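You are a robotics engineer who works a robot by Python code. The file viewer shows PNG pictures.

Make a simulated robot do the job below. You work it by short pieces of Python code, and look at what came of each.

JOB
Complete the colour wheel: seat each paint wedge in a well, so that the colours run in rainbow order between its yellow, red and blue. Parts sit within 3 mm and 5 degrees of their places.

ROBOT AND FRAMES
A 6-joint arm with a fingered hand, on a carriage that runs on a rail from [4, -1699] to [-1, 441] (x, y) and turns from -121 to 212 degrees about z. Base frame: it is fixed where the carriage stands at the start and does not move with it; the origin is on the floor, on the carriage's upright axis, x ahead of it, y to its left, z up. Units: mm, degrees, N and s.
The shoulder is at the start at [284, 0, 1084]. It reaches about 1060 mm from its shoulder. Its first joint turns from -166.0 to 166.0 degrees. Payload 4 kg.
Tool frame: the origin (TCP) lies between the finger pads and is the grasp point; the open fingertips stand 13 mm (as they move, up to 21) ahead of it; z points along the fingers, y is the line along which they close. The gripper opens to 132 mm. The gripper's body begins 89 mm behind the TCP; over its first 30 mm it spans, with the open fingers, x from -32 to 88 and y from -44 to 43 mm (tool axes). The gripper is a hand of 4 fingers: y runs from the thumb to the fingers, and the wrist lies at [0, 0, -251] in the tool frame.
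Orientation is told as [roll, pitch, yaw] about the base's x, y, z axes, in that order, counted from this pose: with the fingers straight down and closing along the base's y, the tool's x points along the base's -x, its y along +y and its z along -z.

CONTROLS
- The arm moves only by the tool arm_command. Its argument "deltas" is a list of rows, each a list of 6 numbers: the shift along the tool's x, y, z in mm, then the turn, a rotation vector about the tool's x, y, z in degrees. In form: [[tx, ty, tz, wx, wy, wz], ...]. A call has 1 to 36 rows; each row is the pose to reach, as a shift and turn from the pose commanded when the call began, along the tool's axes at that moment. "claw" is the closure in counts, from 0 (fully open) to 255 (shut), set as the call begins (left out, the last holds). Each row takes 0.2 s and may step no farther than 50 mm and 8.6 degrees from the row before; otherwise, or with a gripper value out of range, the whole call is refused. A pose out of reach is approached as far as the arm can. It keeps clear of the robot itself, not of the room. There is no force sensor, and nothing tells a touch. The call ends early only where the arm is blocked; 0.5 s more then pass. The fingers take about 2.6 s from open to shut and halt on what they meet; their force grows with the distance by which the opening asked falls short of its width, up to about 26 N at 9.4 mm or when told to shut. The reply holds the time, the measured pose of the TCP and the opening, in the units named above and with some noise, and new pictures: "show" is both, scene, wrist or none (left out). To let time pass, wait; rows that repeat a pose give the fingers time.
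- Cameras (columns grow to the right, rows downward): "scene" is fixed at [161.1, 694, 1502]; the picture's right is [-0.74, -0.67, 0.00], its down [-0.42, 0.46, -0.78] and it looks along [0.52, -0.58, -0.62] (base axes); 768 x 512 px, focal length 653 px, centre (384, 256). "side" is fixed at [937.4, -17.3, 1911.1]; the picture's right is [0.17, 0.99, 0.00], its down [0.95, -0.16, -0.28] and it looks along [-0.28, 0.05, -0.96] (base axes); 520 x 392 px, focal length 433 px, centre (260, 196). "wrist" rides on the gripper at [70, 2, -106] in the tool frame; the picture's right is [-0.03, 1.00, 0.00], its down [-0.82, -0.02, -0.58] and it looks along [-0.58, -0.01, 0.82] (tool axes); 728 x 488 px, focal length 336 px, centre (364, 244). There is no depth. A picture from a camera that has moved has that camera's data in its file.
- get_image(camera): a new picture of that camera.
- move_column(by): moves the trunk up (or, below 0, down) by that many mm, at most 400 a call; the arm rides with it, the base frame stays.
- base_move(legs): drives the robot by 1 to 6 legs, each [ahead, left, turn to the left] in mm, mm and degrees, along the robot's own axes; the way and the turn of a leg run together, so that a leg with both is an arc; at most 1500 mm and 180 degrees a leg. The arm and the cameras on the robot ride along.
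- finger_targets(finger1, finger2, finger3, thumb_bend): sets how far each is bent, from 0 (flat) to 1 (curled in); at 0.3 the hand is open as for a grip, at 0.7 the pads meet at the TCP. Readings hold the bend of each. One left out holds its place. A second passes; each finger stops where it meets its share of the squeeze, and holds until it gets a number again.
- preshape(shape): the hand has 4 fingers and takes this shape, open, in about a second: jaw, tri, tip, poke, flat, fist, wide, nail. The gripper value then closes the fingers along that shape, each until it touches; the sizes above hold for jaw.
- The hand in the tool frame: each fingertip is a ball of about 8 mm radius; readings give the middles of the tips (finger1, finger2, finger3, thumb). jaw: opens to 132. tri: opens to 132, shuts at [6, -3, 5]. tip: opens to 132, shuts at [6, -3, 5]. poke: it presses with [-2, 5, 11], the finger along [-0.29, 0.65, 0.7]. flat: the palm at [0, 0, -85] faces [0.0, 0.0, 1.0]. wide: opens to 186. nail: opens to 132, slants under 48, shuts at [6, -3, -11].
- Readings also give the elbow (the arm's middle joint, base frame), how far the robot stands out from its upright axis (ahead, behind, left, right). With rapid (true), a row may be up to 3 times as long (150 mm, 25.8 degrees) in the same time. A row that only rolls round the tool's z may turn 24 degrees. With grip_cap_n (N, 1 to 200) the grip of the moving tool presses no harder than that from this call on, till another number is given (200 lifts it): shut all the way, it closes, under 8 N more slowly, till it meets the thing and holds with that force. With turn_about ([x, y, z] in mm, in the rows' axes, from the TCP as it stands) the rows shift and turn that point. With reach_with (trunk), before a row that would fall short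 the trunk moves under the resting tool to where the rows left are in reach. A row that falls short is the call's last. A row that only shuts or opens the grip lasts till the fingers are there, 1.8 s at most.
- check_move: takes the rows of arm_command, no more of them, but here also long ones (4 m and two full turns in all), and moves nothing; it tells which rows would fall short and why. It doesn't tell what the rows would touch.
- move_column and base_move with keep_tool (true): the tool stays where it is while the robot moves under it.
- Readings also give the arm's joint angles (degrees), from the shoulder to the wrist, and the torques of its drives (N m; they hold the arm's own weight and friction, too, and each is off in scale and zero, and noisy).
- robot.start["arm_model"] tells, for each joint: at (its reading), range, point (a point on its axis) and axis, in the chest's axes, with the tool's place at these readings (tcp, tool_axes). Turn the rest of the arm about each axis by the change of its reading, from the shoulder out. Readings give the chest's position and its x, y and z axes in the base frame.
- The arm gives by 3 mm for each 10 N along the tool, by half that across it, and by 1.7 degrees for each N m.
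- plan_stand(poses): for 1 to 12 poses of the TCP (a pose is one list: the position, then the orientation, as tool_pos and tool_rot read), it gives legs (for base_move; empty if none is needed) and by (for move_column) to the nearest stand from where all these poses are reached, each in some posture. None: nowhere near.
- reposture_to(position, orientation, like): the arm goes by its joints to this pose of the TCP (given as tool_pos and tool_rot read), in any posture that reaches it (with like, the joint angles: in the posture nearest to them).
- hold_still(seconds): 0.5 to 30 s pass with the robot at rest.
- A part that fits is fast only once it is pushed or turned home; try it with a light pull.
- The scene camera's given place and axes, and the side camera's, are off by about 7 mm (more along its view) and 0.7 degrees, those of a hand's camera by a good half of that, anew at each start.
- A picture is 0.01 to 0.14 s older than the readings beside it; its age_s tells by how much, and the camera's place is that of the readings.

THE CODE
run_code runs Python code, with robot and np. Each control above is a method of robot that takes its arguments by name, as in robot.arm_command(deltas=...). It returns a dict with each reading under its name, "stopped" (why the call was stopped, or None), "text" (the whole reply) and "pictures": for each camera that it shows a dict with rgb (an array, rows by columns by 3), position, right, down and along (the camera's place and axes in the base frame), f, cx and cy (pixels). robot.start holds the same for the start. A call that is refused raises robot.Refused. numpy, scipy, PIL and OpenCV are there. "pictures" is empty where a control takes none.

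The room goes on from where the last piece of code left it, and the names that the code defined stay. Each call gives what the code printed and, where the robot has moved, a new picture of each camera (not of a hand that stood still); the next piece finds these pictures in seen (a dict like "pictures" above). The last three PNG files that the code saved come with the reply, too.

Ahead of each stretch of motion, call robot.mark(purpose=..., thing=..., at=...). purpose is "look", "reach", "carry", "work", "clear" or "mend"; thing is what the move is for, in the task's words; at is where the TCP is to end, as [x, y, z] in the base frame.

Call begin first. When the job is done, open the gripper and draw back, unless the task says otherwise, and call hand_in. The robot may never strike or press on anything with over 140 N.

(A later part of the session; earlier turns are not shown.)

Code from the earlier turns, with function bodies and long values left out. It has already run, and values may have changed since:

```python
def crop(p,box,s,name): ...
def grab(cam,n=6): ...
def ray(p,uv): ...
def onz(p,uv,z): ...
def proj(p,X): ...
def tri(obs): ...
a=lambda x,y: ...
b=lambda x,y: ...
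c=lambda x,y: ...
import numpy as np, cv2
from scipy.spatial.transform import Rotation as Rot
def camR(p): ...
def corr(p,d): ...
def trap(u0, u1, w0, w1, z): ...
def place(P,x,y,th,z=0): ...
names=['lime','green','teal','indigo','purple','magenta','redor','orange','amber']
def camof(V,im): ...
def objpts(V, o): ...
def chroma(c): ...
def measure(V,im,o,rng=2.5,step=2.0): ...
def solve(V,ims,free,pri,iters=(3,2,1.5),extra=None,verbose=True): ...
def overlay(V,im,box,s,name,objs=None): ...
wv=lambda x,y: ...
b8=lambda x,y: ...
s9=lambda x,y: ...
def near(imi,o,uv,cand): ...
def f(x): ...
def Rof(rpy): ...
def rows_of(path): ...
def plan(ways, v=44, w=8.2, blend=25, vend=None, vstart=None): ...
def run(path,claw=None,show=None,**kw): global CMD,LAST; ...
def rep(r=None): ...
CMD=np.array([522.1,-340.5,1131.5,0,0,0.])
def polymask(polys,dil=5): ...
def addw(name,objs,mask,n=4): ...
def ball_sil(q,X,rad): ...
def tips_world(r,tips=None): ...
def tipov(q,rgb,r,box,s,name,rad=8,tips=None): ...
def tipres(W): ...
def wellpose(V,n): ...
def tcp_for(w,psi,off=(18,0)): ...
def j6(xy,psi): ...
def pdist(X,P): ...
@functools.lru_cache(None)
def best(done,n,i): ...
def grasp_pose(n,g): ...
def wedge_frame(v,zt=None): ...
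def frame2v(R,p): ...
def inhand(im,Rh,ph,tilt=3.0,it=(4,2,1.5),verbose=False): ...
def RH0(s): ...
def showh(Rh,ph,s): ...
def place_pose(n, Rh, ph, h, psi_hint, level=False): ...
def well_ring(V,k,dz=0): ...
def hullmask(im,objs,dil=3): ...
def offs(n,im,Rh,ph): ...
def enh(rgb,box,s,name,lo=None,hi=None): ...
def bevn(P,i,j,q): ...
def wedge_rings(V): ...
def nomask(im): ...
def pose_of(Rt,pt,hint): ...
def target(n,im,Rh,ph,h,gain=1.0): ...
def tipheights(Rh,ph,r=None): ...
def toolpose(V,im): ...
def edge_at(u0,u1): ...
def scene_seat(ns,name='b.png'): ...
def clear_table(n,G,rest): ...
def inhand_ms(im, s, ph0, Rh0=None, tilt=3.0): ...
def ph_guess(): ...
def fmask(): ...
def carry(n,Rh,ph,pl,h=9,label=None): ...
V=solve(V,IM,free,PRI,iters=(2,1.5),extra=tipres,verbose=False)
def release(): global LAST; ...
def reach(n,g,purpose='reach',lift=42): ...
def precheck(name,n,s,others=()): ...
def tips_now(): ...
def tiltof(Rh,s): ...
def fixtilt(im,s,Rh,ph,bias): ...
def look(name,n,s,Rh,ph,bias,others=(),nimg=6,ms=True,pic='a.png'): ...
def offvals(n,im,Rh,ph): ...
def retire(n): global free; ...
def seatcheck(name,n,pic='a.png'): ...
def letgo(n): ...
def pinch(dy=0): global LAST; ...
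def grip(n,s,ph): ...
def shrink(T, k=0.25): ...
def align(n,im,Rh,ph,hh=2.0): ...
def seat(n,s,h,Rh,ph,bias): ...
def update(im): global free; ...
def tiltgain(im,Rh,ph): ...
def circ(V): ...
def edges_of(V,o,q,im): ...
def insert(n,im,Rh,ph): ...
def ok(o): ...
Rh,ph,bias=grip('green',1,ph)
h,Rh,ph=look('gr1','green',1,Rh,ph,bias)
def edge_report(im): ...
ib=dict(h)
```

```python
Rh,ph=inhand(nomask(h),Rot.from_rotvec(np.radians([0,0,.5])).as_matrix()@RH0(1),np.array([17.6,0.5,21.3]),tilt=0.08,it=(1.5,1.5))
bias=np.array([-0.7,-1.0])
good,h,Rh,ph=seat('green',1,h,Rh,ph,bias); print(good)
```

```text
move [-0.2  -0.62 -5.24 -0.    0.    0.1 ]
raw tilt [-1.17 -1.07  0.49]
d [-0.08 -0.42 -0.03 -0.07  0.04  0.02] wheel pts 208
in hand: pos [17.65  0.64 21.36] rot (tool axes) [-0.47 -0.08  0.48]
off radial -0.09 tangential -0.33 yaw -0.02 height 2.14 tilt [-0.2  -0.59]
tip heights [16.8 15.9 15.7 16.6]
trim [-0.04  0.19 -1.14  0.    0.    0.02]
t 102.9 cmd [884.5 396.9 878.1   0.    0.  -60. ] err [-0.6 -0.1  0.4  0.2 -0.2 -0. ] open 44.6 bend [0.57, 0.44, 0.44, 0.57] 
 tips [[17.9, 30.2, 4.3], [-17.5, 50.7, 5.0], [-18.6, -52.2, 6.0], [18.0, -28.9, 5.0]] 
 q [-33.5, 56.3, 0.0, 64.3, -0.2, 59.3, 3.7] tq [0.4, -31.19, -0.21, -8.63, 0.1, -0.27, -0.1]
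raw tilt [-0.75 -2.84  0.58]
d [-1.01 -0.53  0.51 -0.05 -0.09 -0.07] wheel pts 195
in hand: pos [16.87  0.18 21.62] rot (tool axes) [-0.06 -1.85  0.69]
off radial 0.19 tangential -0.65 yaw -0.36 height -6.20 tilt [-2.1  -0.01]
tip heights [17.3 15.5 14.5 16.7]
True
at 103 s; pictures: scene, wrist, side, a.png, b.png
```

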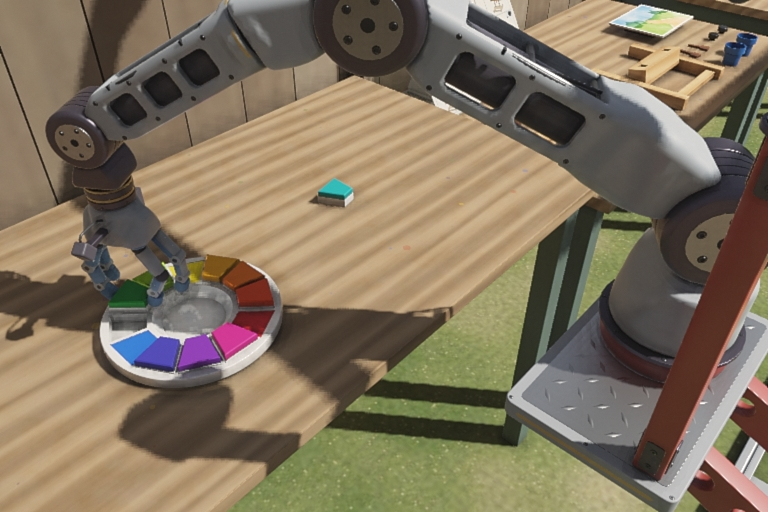

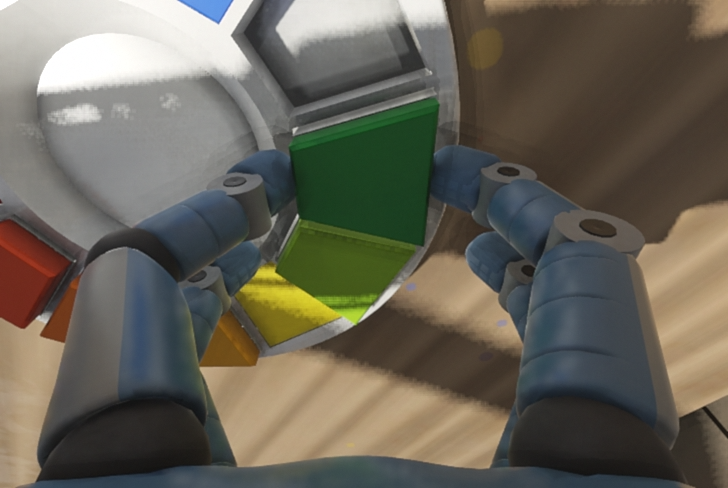

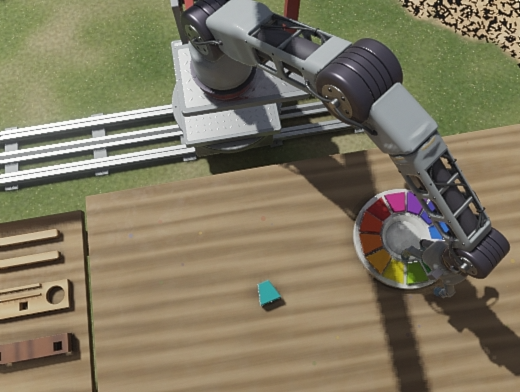

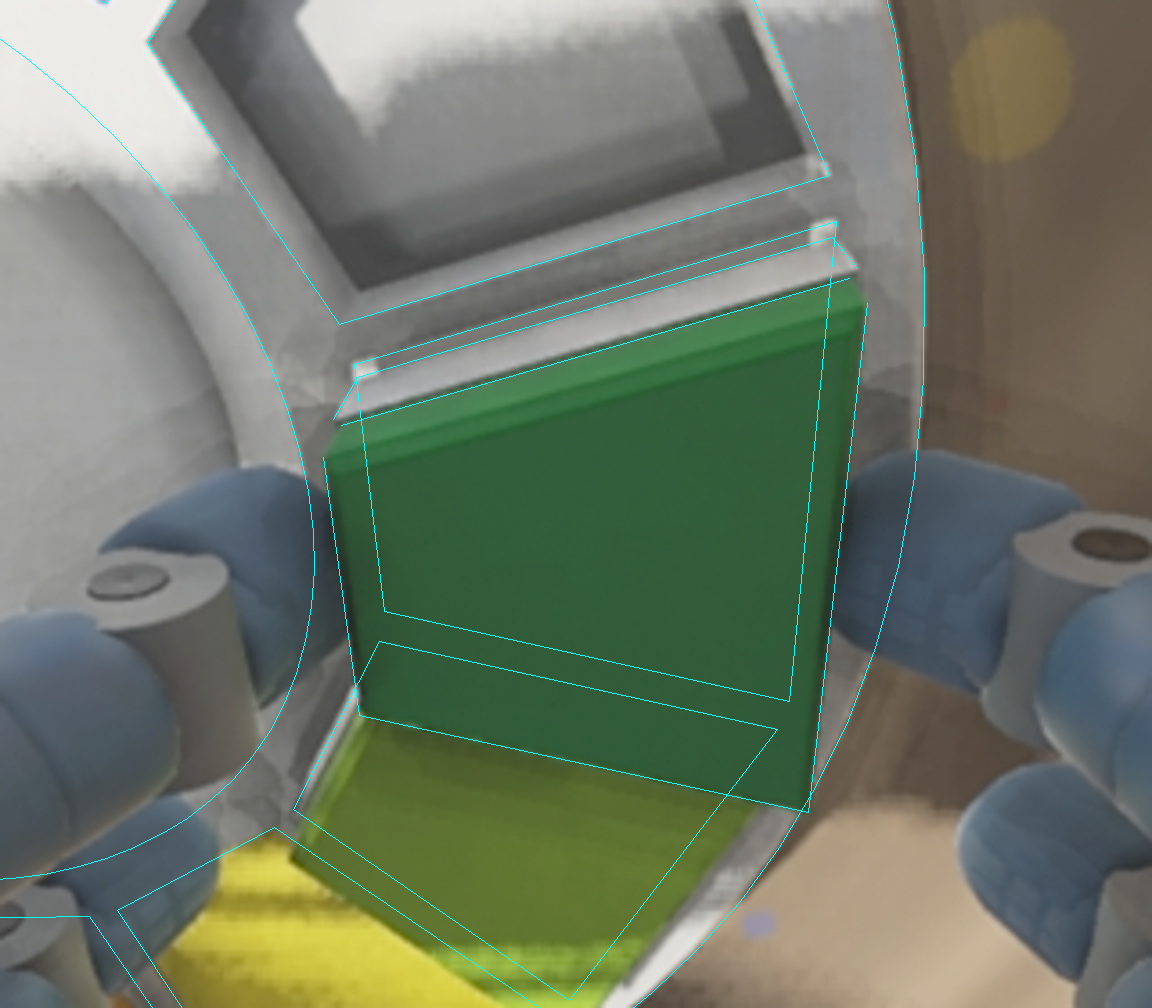

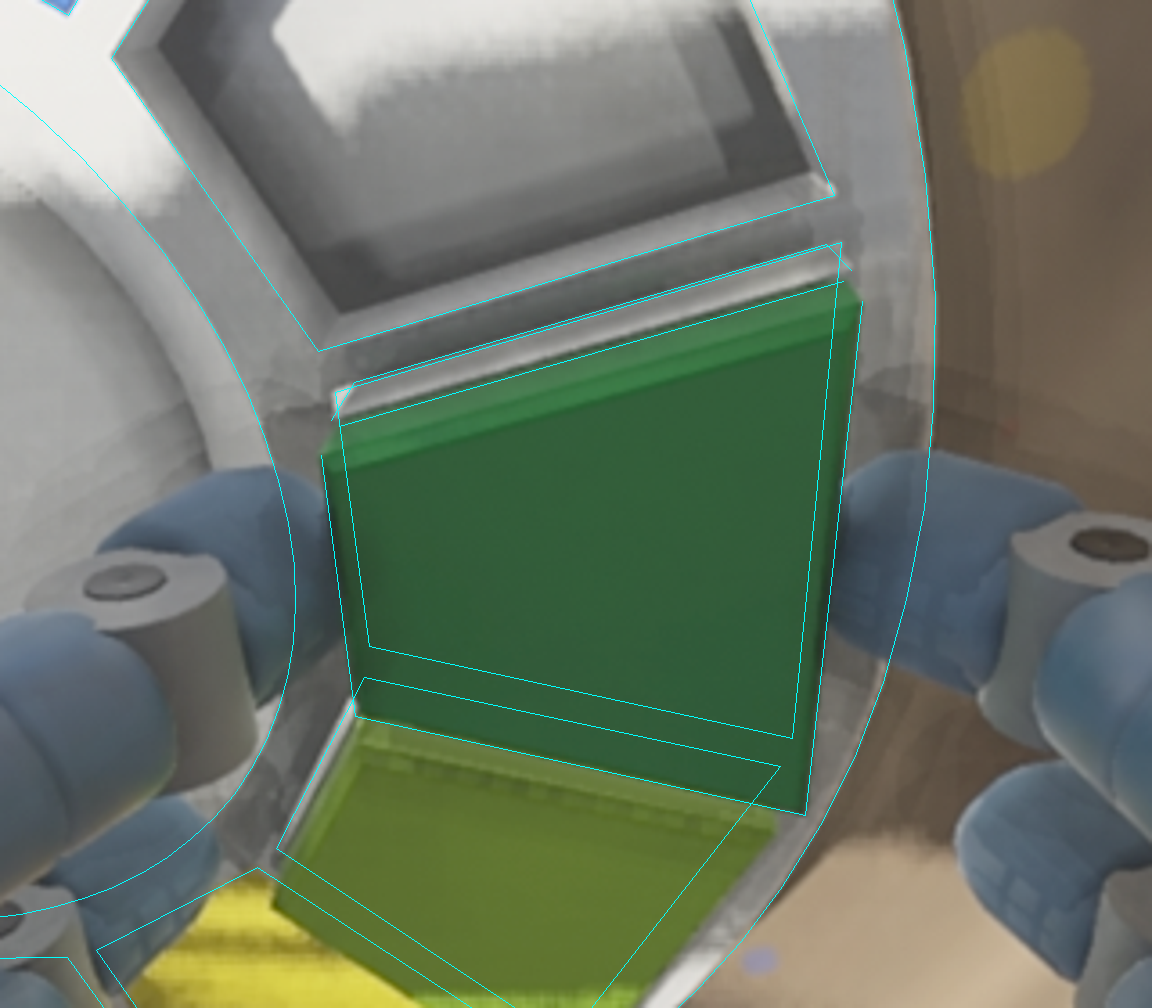

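```python
OFF=np.array([-0.2,-0.3,0.0,0,0,0])
if letgo('green'):
    reach('teal',-78)
    w11,Rh,ph=precheck('w11','teal',1,[])
```

```text
t 103.9 cmd [884.5 396.9 878.1   0.    0.  -60. ] err [-0.5 -0.1  0.5  0.1 -0.2 -0.2] open 87.5 bend [0.44, 0.44, 0.44, 0.43] 
 tips [[17.2, 51.8, 5.3], [-17.5, 50.7, 5.0], [-18.6, -52.2, 6.0], [17.7, -50.9, 5.4]] 
 q [-33.5, 56.3, 0.0, 64.3, -0.2, 59.3, 3.7] tq [0.02, -31.06, 0.1, -8.53, 0.06, 0.02, -0.06]
green seat: dxy [-0.08  0.49] yaw -0.23 h -11.61 tilt [-1.23  0.97]
t 107.1 cmd [874.2  -4.5 865.9   0.    0.  -77.9] err [-0.3 -1.6  0.9  0.1 -0.2  0. ] open 87.4 bend [0.44, 0.44, 0.44, 0.44] 
 tips [[17.2, 51.8, 5.3], [-17.5, 50.7, 5.0], [-18.6, -52.2, 6.0], [17.7, -50.9, 5.4]] 
 q [0.5, 41.7, 0.0, 97.1, -0.2, 41.1, -12.4] tq [0.43, -25.76, -0.07, -6.52, 0.01, -0.02, -0.14]
in hand: pos [17.8   0.05 22.93] rot (tool axes) [-0.11  0.06  0.21]
off [ 0.23 -0.87  0.65 -0.11 -0.06 -0.06]
at 107 s; pictures: scene, wrist, side, a.png
```

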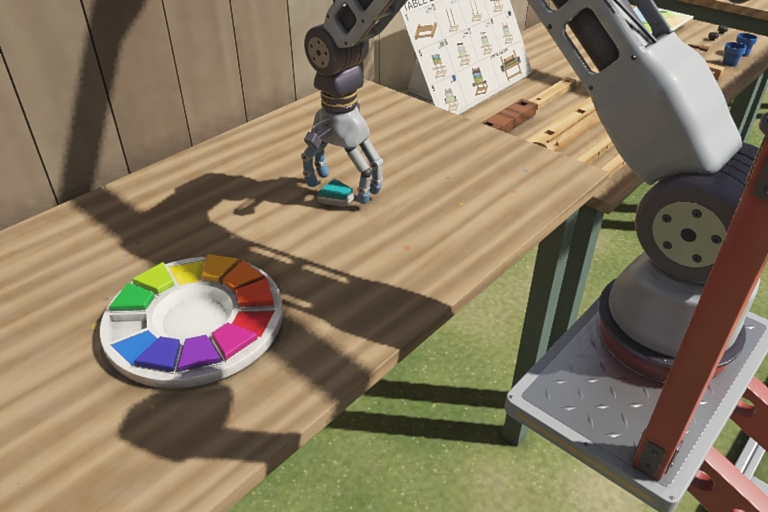

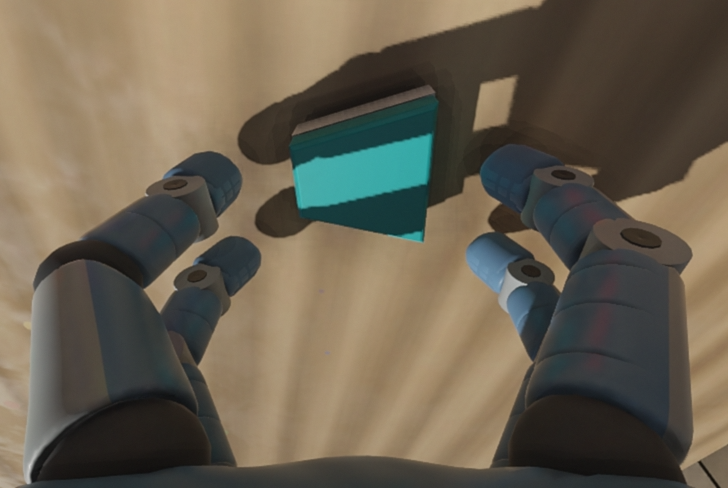

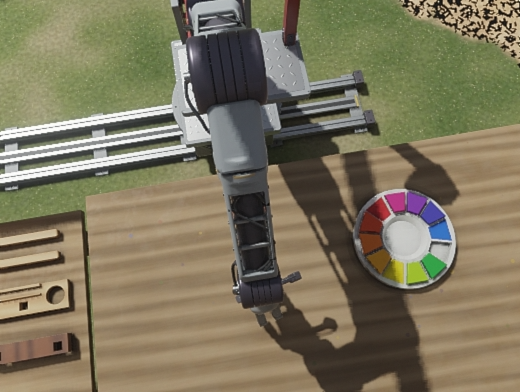

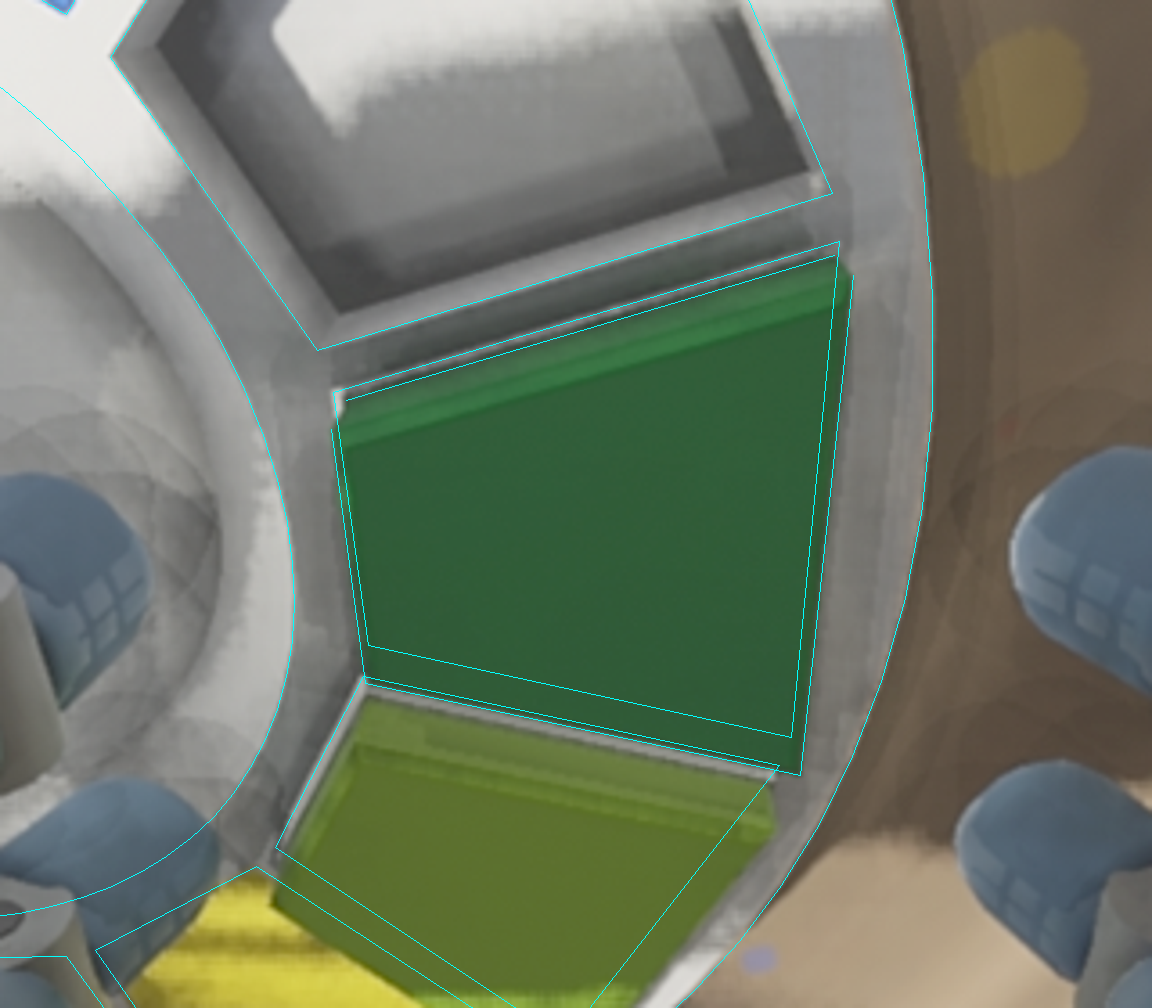

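```python
OFF=np.array([0.0,-0.3,0.0,0,0,0.0])
Rh,ph,bias=grip('teal',1,ph); Rg,pg=Rh,ph
carry('teal',Rh,ph,-31,h=8)
h,Rh,ph=look('t1','teal',1,Rh,ph,bias); edge_report(h)
```

```text
t 108.3 cmd [874.2  -4.5 865.9   0.    0.  -77.9] err [-0.7 -2.   1.4  0.1 -0.2  0. ] open 45.0 bend [0.57, 0.44, 0.44, 0.57] 
 tips [[17.5, 29.8, 5.8], [-17.5, 50.7, 5.0], [-18.6, -52.2, 6.0], [17.7, -30.3, 6.1]] 
 q [0.5, 41.7, 0.0, 97.1, -0.2, 41.1, -12.4] tq [0.75, -25.59, 0.07, -6.48, 0.06, 0.2, -0.14]
score 44 of 66
raw [ 0.76 -1.72  0.42]
in hand: pos [17.77 -0.46 23.41] rot (tool axes) [-0.   -0.01  0.25]
tip heights [17.6 18.4 17.4 17.3]
t 111.6 cmd [859.7 435.3 894.4   0.    0.  -30.4] err [-0.5 -0.4  0.4 -0.1 -0.2 -0. ] open 44.3 bend [0.57, 0.44, 0.44, 0.57] 
 tips [[17.6, 29.3, 5.3], [-17.5, 50.7, 5.0], [-18.6, -52.2, 6.0], [17.7, -30.3, 6.1]] 
 q [-37.2, 55.5, 0.0, 63.3, -0.3, 61.3, -22.2] tq [0.04, -31.57, 0.19, -8.23, 0.12, -0.11, -0.05]
score 37 of 64
raw tilt [-0.36 -0.37  0.53]
d [-0.41  0.58 -0.42 -0.07 -0.08  0.  ] wheel pts 201
in hand: pos [17.83 -0.17 23.09] rot (tool axes) [-1.12  1.34  0.03]
off radial -0.54 tangential 1.09 yaw -0.04 height 7.69 tilt [ 1.15 -0.79]
tip heights [17.2 17.9 18.9 17.6]
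(1, 2) [0.5 0.6 0.5 0.5 0.5 0.6 0.5 0.6 0.6 0.6 0.6 0.7 0.6 0.3]
(1, 5) [0.2 0.3 0.3]
(2, 6) [ 0.2  0.1 -0.  -0.1 -0.5]
(9, 10) [-0.2 -0.2 -0.1 -0.3 -0.4 -0.8 -0.9 -1.  -1.  -0.9 -0.9 -1.  -0.9 -1. ]
(12, 13) [-0.1 -0.1  0.2  0.1  0.1  0.3  2.9  3.1  0.8  2.1  2.9]
(14, 15) [0.6 2.5 2.9 3.  2.6 2.8 3.  2.7 0.4 0.3 0.3 0.1 0.3]
(15, 12) [-0.2 -0.3 -0.3  0.1 -0.4  0.4 -0.4 -0.4 -0.7 -0.6  0.1 -0.4 -0.7 -0.1]
at 112 s; pictures: scene, wrist, side, a.png
```

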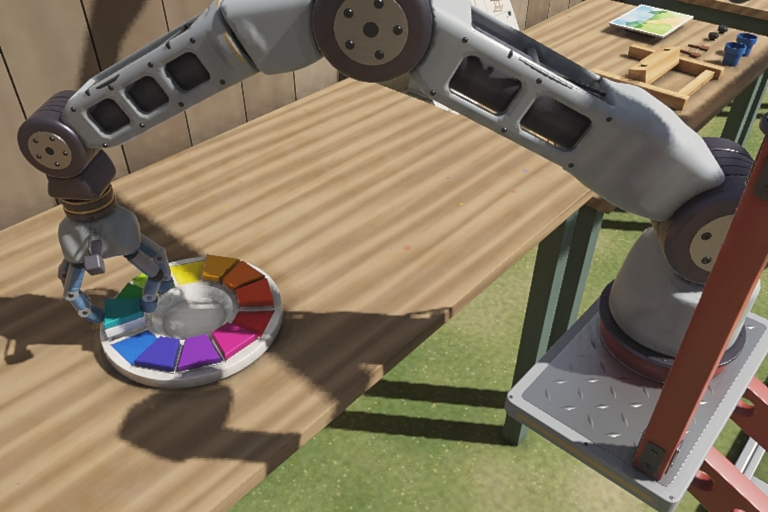

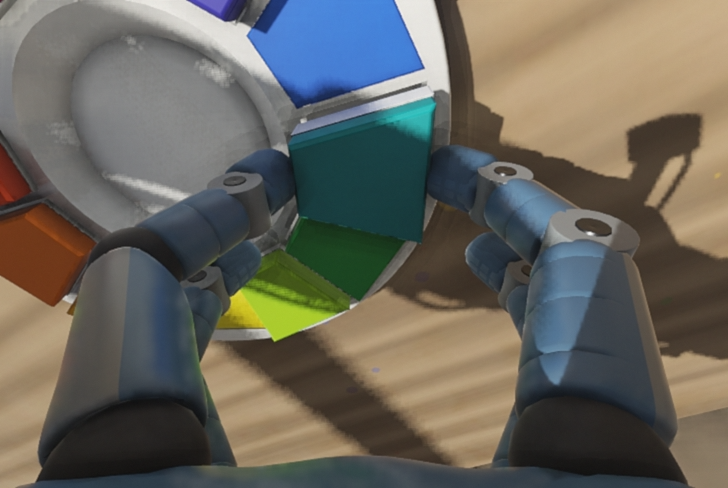

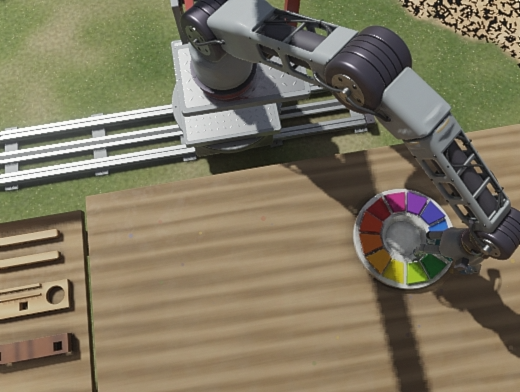

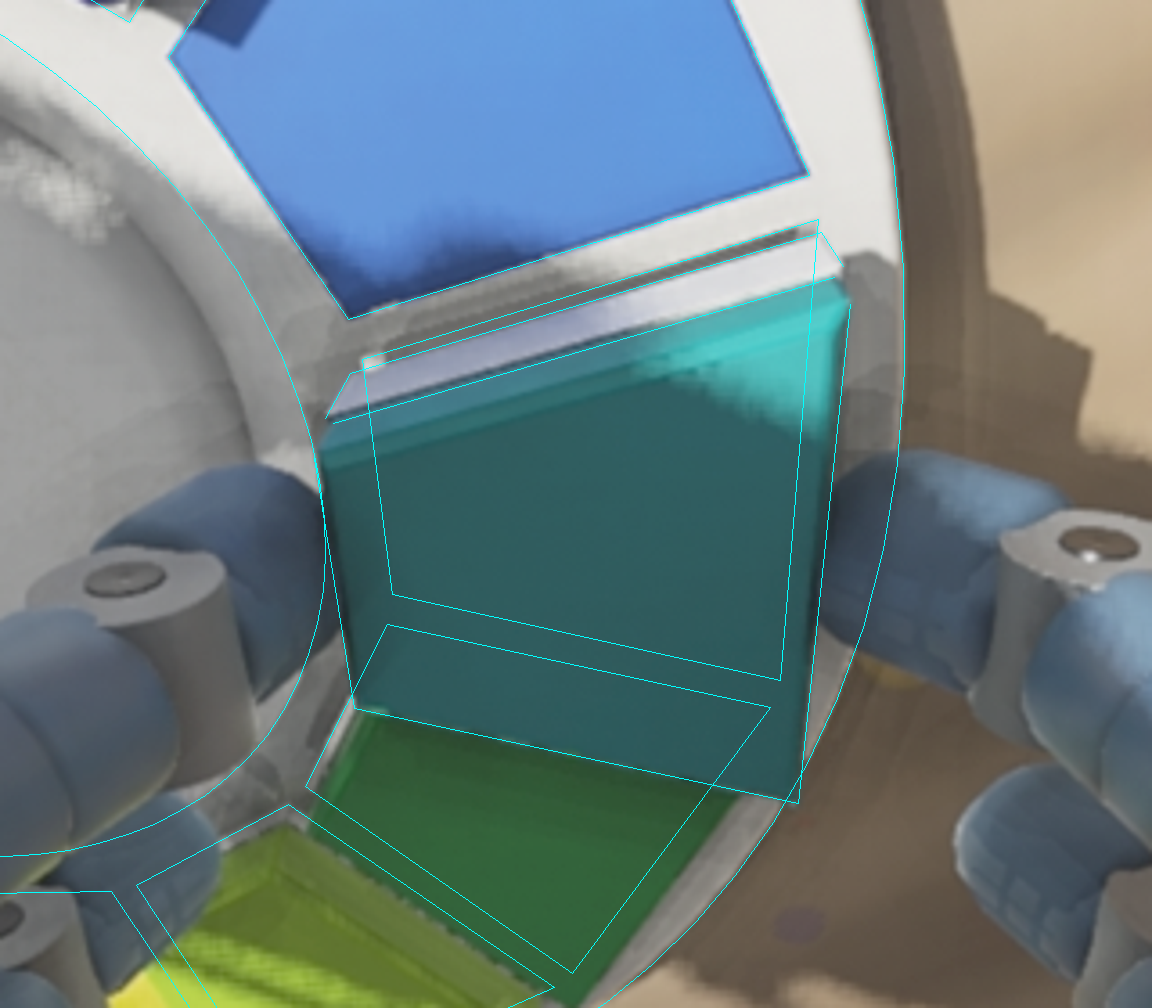

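```python
bias=np.array([-0.3,-0.5])
h,Rh,ph=look('t2','teal',1,Rg,pg,bias,ms=False)
good,h,Rh,ph=seat('teal',1,h,Rh,ph,bias); print(good)
```

```text
raw tilt [-0.66 -0.31  0.39]
d [-0.4   0.58 -0.41 -0.06 -0.08  0.  ] wheel pts 204
in hand: pos [17.49 -0.4  23.27] rot (tool axes) [-0.36  0.18  0.31]
off radial -0.77 tangential 0.75 yaw -0.33 height 7.50 tilt [-0.01 -0.04]
tip heights [17.8 18.1 17.7 17.4]
move [ 0.85  0.29 -5.5   0.    0.    0.24]
raw tilt [-0.65 -0.38  0.37]
d [-0.58 -0.2   0.01 -0.   -0.03 -0.04] wheel pts 196
in hand: pos [17.51 -0.4  23.16] rot (tool axes) [-0.36  0.11  0.37]
off radial 0.20 tangential -0.27 yaw 0.05 height 2.85 tilt [-0.01 -0.05]
tip heights [17.7 17.9 17.6 17.2]
trim [-0.19 -0.02 -1.85  0.    0.   -0.04]
t 113.6 cmd [860.3 435.5 877.5   0.    0.  -30.2] err [-0.8 -1.5 -0.  -0.1 -0.2  0.1] open 44.3 bend [0.57, 0.44, 0.44, 0.57] 
 tips [[17.6, 29.3, 5.3], [-17.5, 50.7, 5.0], [-18.6, -52.2, 6.0], [17.7, -30.3, 6.1]] 
 q [-37.1, 56.8, 0.0, 63.5, -0.2, 59.8, -22.7] tq [-0.62, -32.06, 0.03, -8.64, -0.03, 0.14, -0.13]
raw tilt [-1.96 -2.03  0.12]
d [-0.59 -0.71 -0.24  0.04 -0.06 -0.02] wheel pts 171
in hand: pos [16.45 -0.13 24.79] rot (tool axes) [-1.66 -1.53 -0.04]
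off radial -0.30 tangential -1.96 yaw 0.49 height -10.64 tilt [-1.69 -1.48]
tip heights [18.7 17.4 19.4 19.6]
False
at 114 s; pictures: scene, wrist, side, a.png, b.png
```

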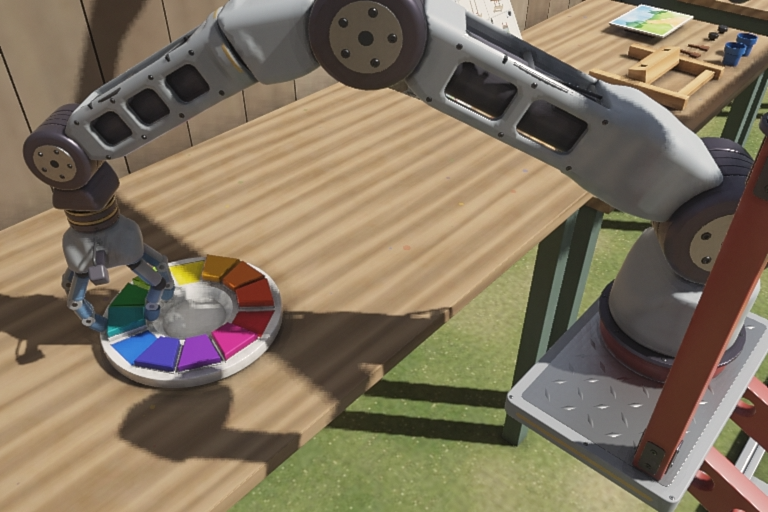

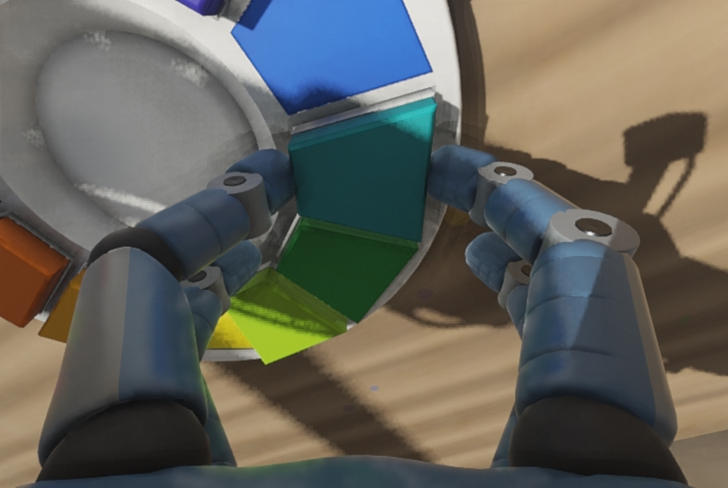

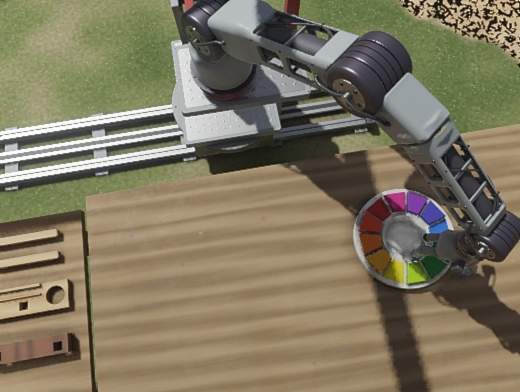

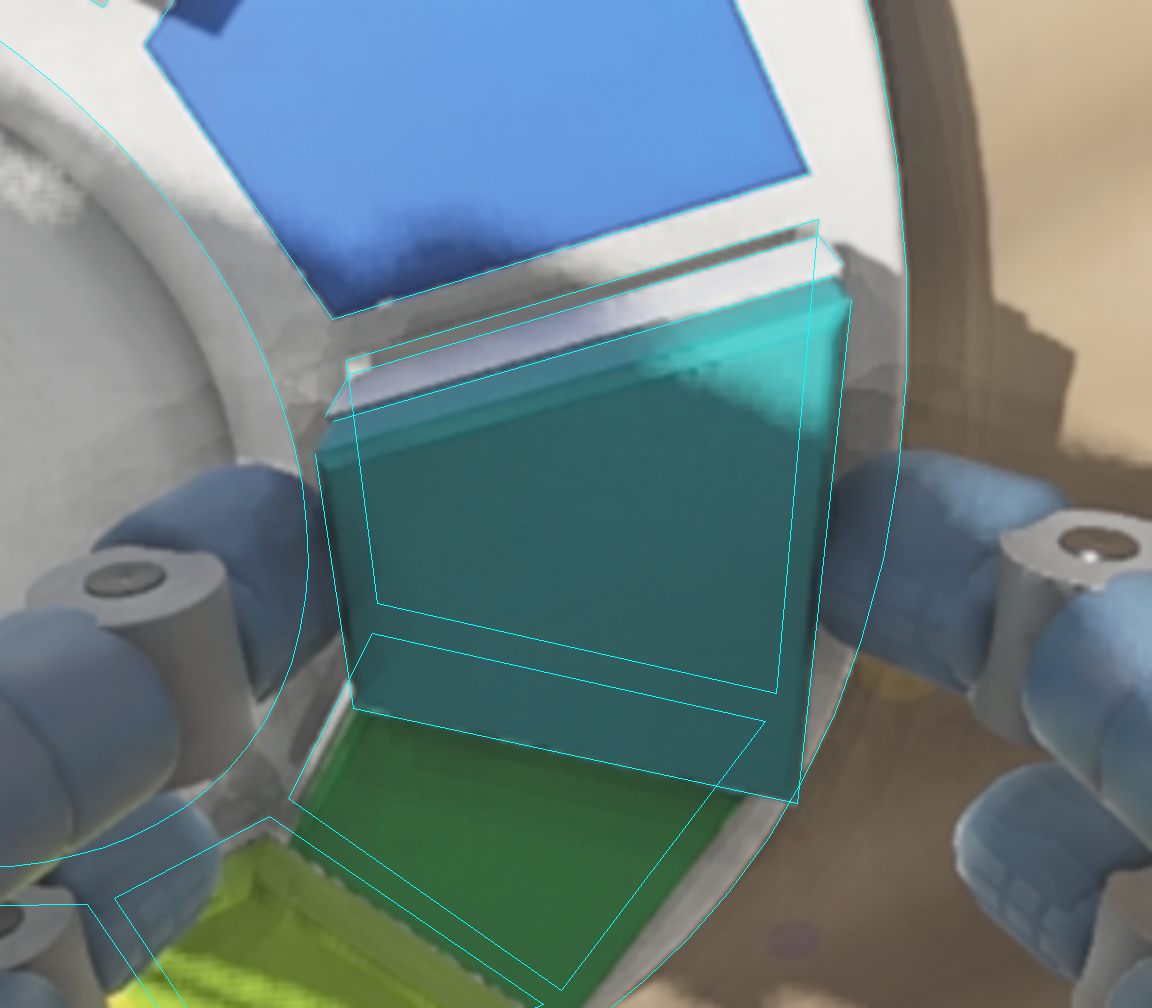

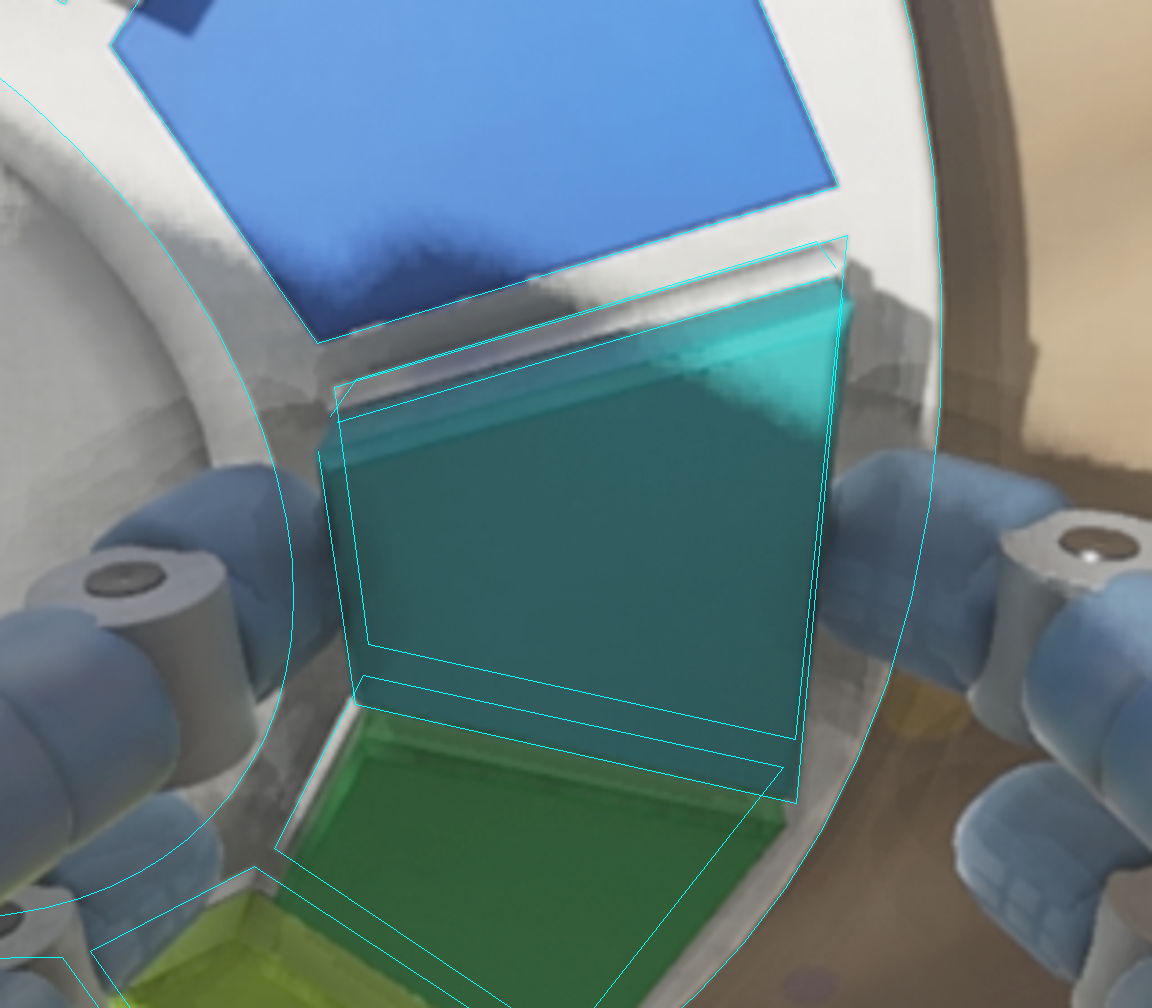

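```python
if letgo('teal'):
    E=np.array([760,190,1030,0,0,-10.])
    robot.mark(purpose='clear',thing='colour wheel',at=E[:3].tolist())
    path=plan([CMD+[0,0,65,0,0,0],E],blend=30)
    assert robot.check_move(deltas=rows_of(path))['text'].startswith('every')
    run(path); rep()
    scf,sdf=grab('scene',8),grab('side',8)
    W=dict(V)
    ims=[{'name':'sc','cam':'scene','p':scf,'objs':['wheel'],'wells':[0,4,8]},{'name':'sd','cam':'side','p':sdf,'objs':['wheel'],'wells':[0,4,8]}]
    for i in ims: i['mask']=hullmask(i,names,1)
    print('wheel before',V['wheel'].round(2)); solve(W,ims,['wheel'],{'wheel':(V['wheel'].copy(),np.array([5,5,3,.3]))},iters=(2,1.5))
    for n in names:
        wp=wellpose(V,n); ii=[{'name':i['name'],'cam':i['cam'],'p':i['p'],'objs':[n],'nobottom':{n:1},'mask':hullmask(i,[m for m in names if m!=n],0)} for i in ims]
        solve(W,ii,[n],{n:(V[n].copy(),np.array([2,2,3,4,3,3.]))},iters=(2,1.5),verbose=False); v=W[n]
        print(n,(v[:2]-wp[:2]).round(1),'yaw %.1f h %.1f'%(v[2]-wp[2],v[3]-V['wheel'][3]),v[4:].round(1))
    crop(scf,(90,240,295,395),5.5,'b.png'); crop(sdf,(345,182,465,296),9,'c.png')
```

```text
t 114.7 cmd [860.3 435.5 877.5   0.    0.  -30.2] err [-0.  -0.3  0.7 -0.1 -0.2  0.1] open 87.2 bend [0.44, 0.44, 0.44, 0.43] 
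 tips [[18.2, 50.7, 5.0], [-17.5, 50.7, 5.0], [-18.6, -52.2, 6.0], [17.9, -51.3, 4.8]] 
 q [-37.1, 56.7, 0.0, 63.4, -0.2, 59.9, -22.7] tq [-0.01, -31.26, -0.06, -8.25, 0.09, 0.02, -0.11]
teal seat: dxy [-0.01 -0.27] yaw 0.15 h -11.59 tilt [ 0.26 -0.59]
t 117.1 cmd [ 760.  190. 1030.    0.    0.  -10.] err [-0.9 -1.3 -0.5  0.4 -0.2  0.1] open 86.8 bend [0.44, 0.44, 0.44, 0.44] 
 tips [[18.2, 50.7, 5.0], [-17.5, 50.7, 5.0], [-18.6, -52.2, 6.0], [17.9, -51.3, 4.8]] 
 q [-21.6, 20.1, 0.0, 105.9, 0.3, 53.8, -58.6] tq [-0.3, -18.96, 0.23, -8.25, 0.0, 0.06, -0.04]
wheel before [799.88 368.84  89.38 863.04]
wheel [799.94 368.8   88.91 863.06] +- [0.35 0.27 0.32 0.26]
{'sc': (54, 0.18), 'sd': (34, 0.24)}
lime [-0.2  0.6] yaw -0.4 h -10.8 [-0.3  0.2]
green [0.3 0.1] yaw 0.0 h -11.9 [-0.3  1.1]
teal [ 0.3 -1.1] yaw 0.0 h -11.5 [0.9 0.4]
indigo [-0.1  0.7] yaw 0.6 h -11.8 [ 1.8 -0.5]
purple [-0.9 -0.4] yaw -0.1 h -11.3 [-0.  -2.3]
magenta [-1.7 -0.2] yaw -0.4 h -10.2 [ 0.8 -1.1]
redor [-0.3  0. ] yaw -0.1 h -10.5 [ 0.1 -0.1]
orange [-0.6  0.7] yaw 0.3 h -11.7 [-0.3  1.3]
amber [-0.4 -0.3] yaw 0.3 h -11.2 [0.2 0.3]
at 117 s; pictures: scene, wrist, side, a.png, b.png, c.png
```

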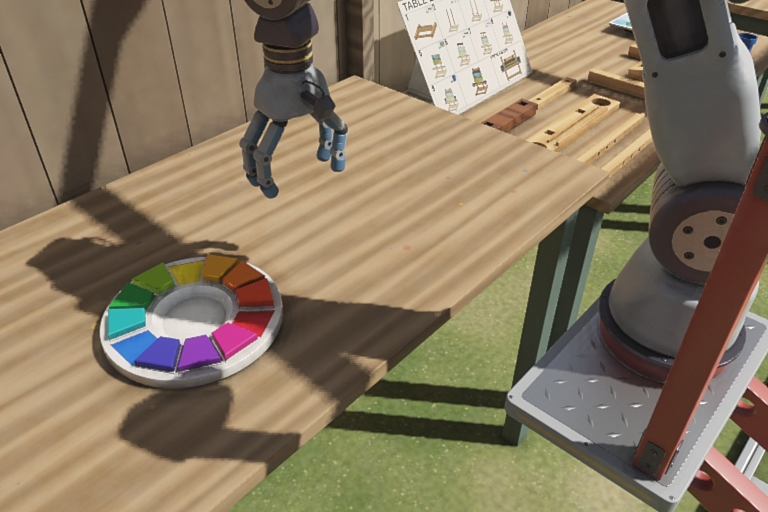

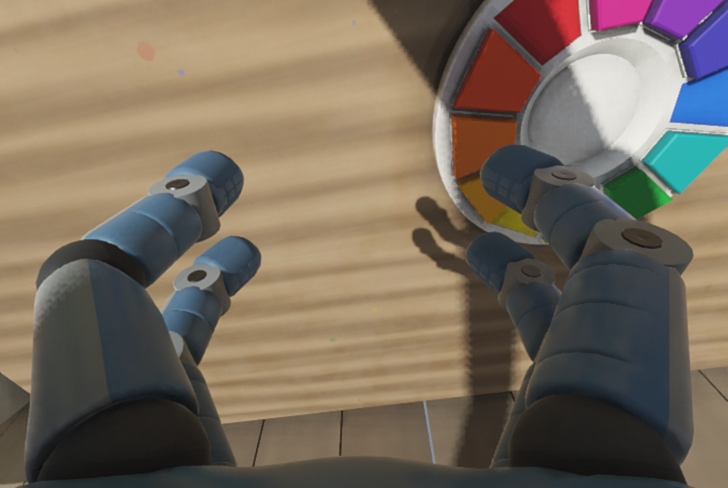

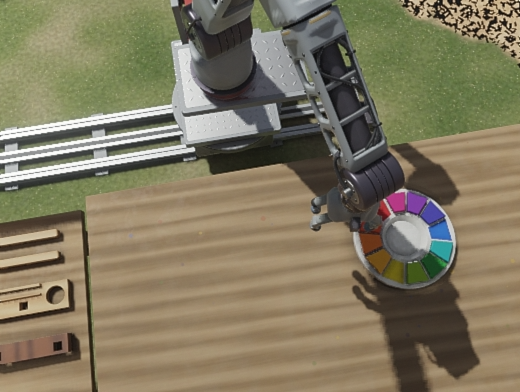

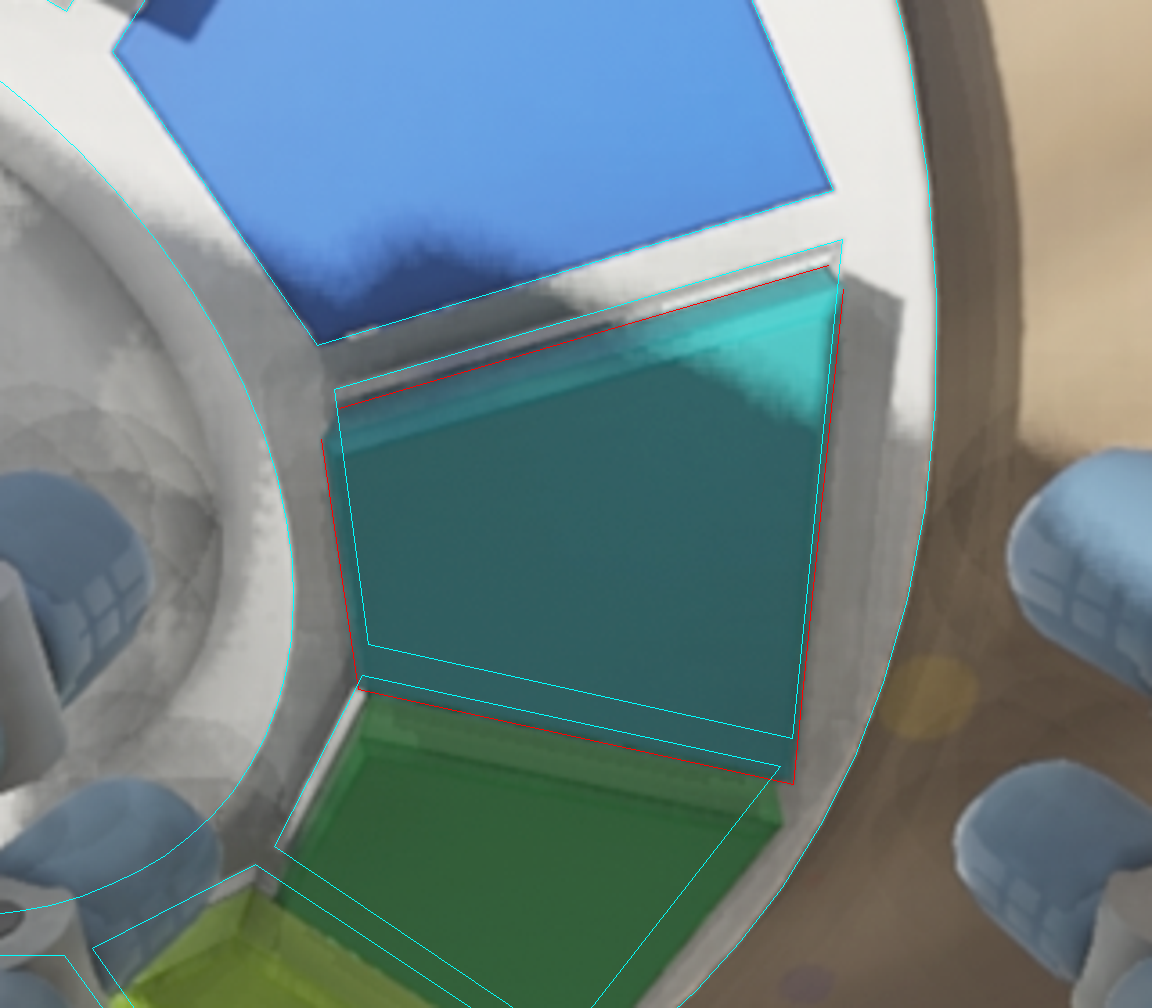

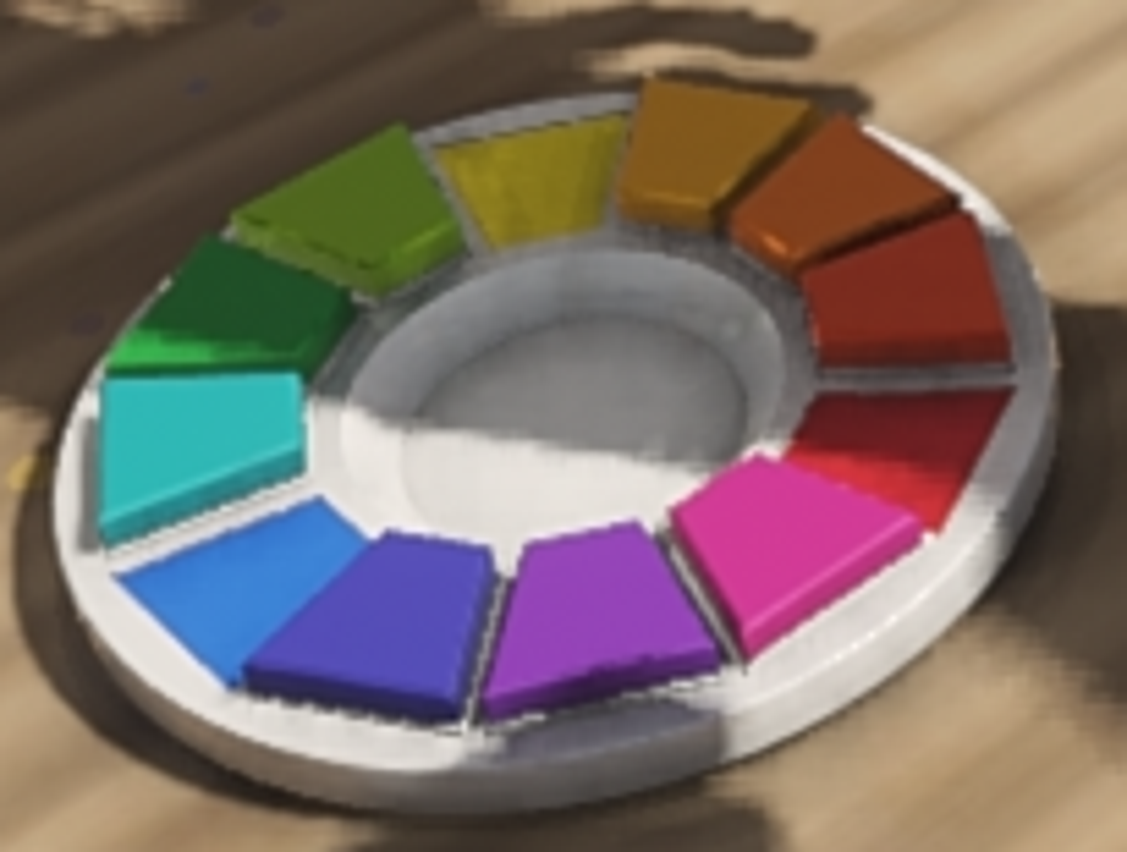

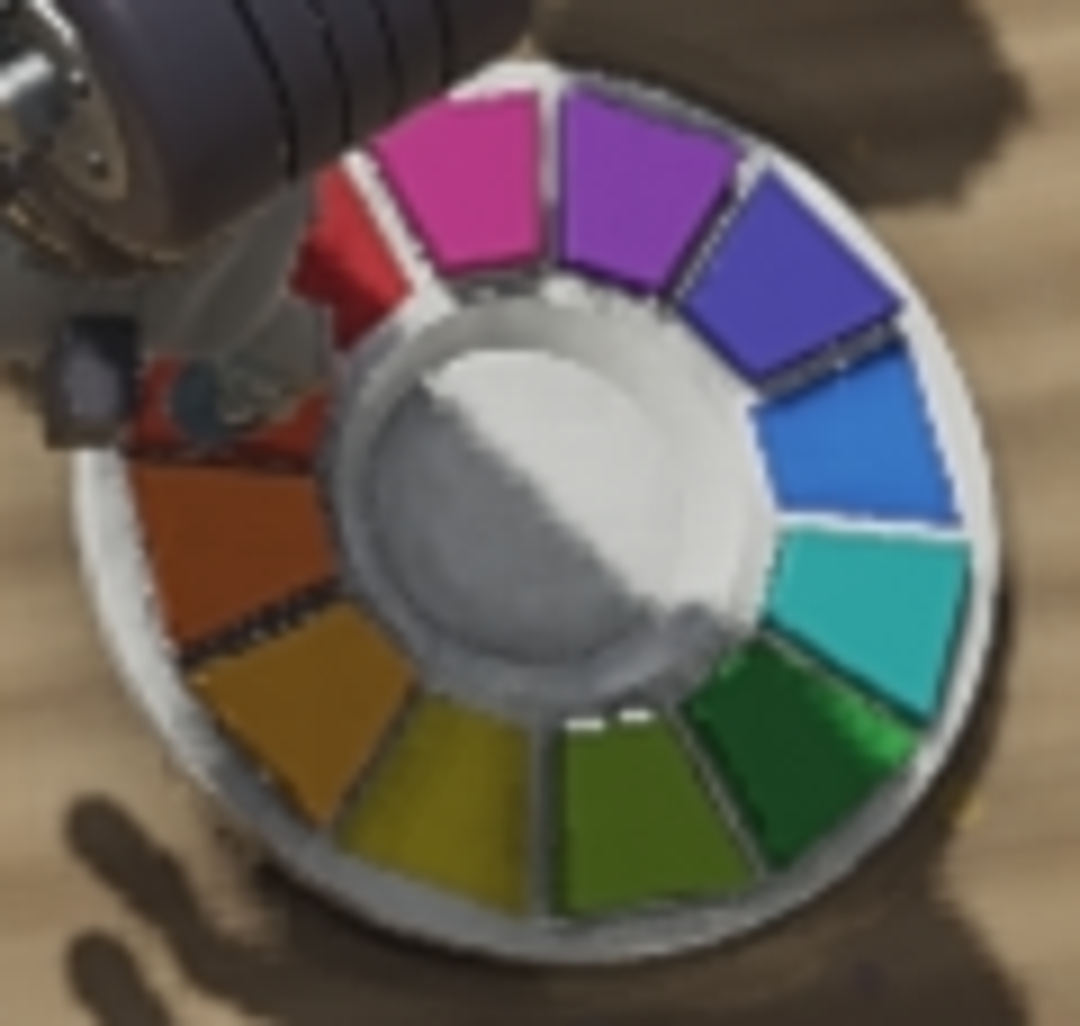

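Request:
hand_in()

```text
Handed in.
```

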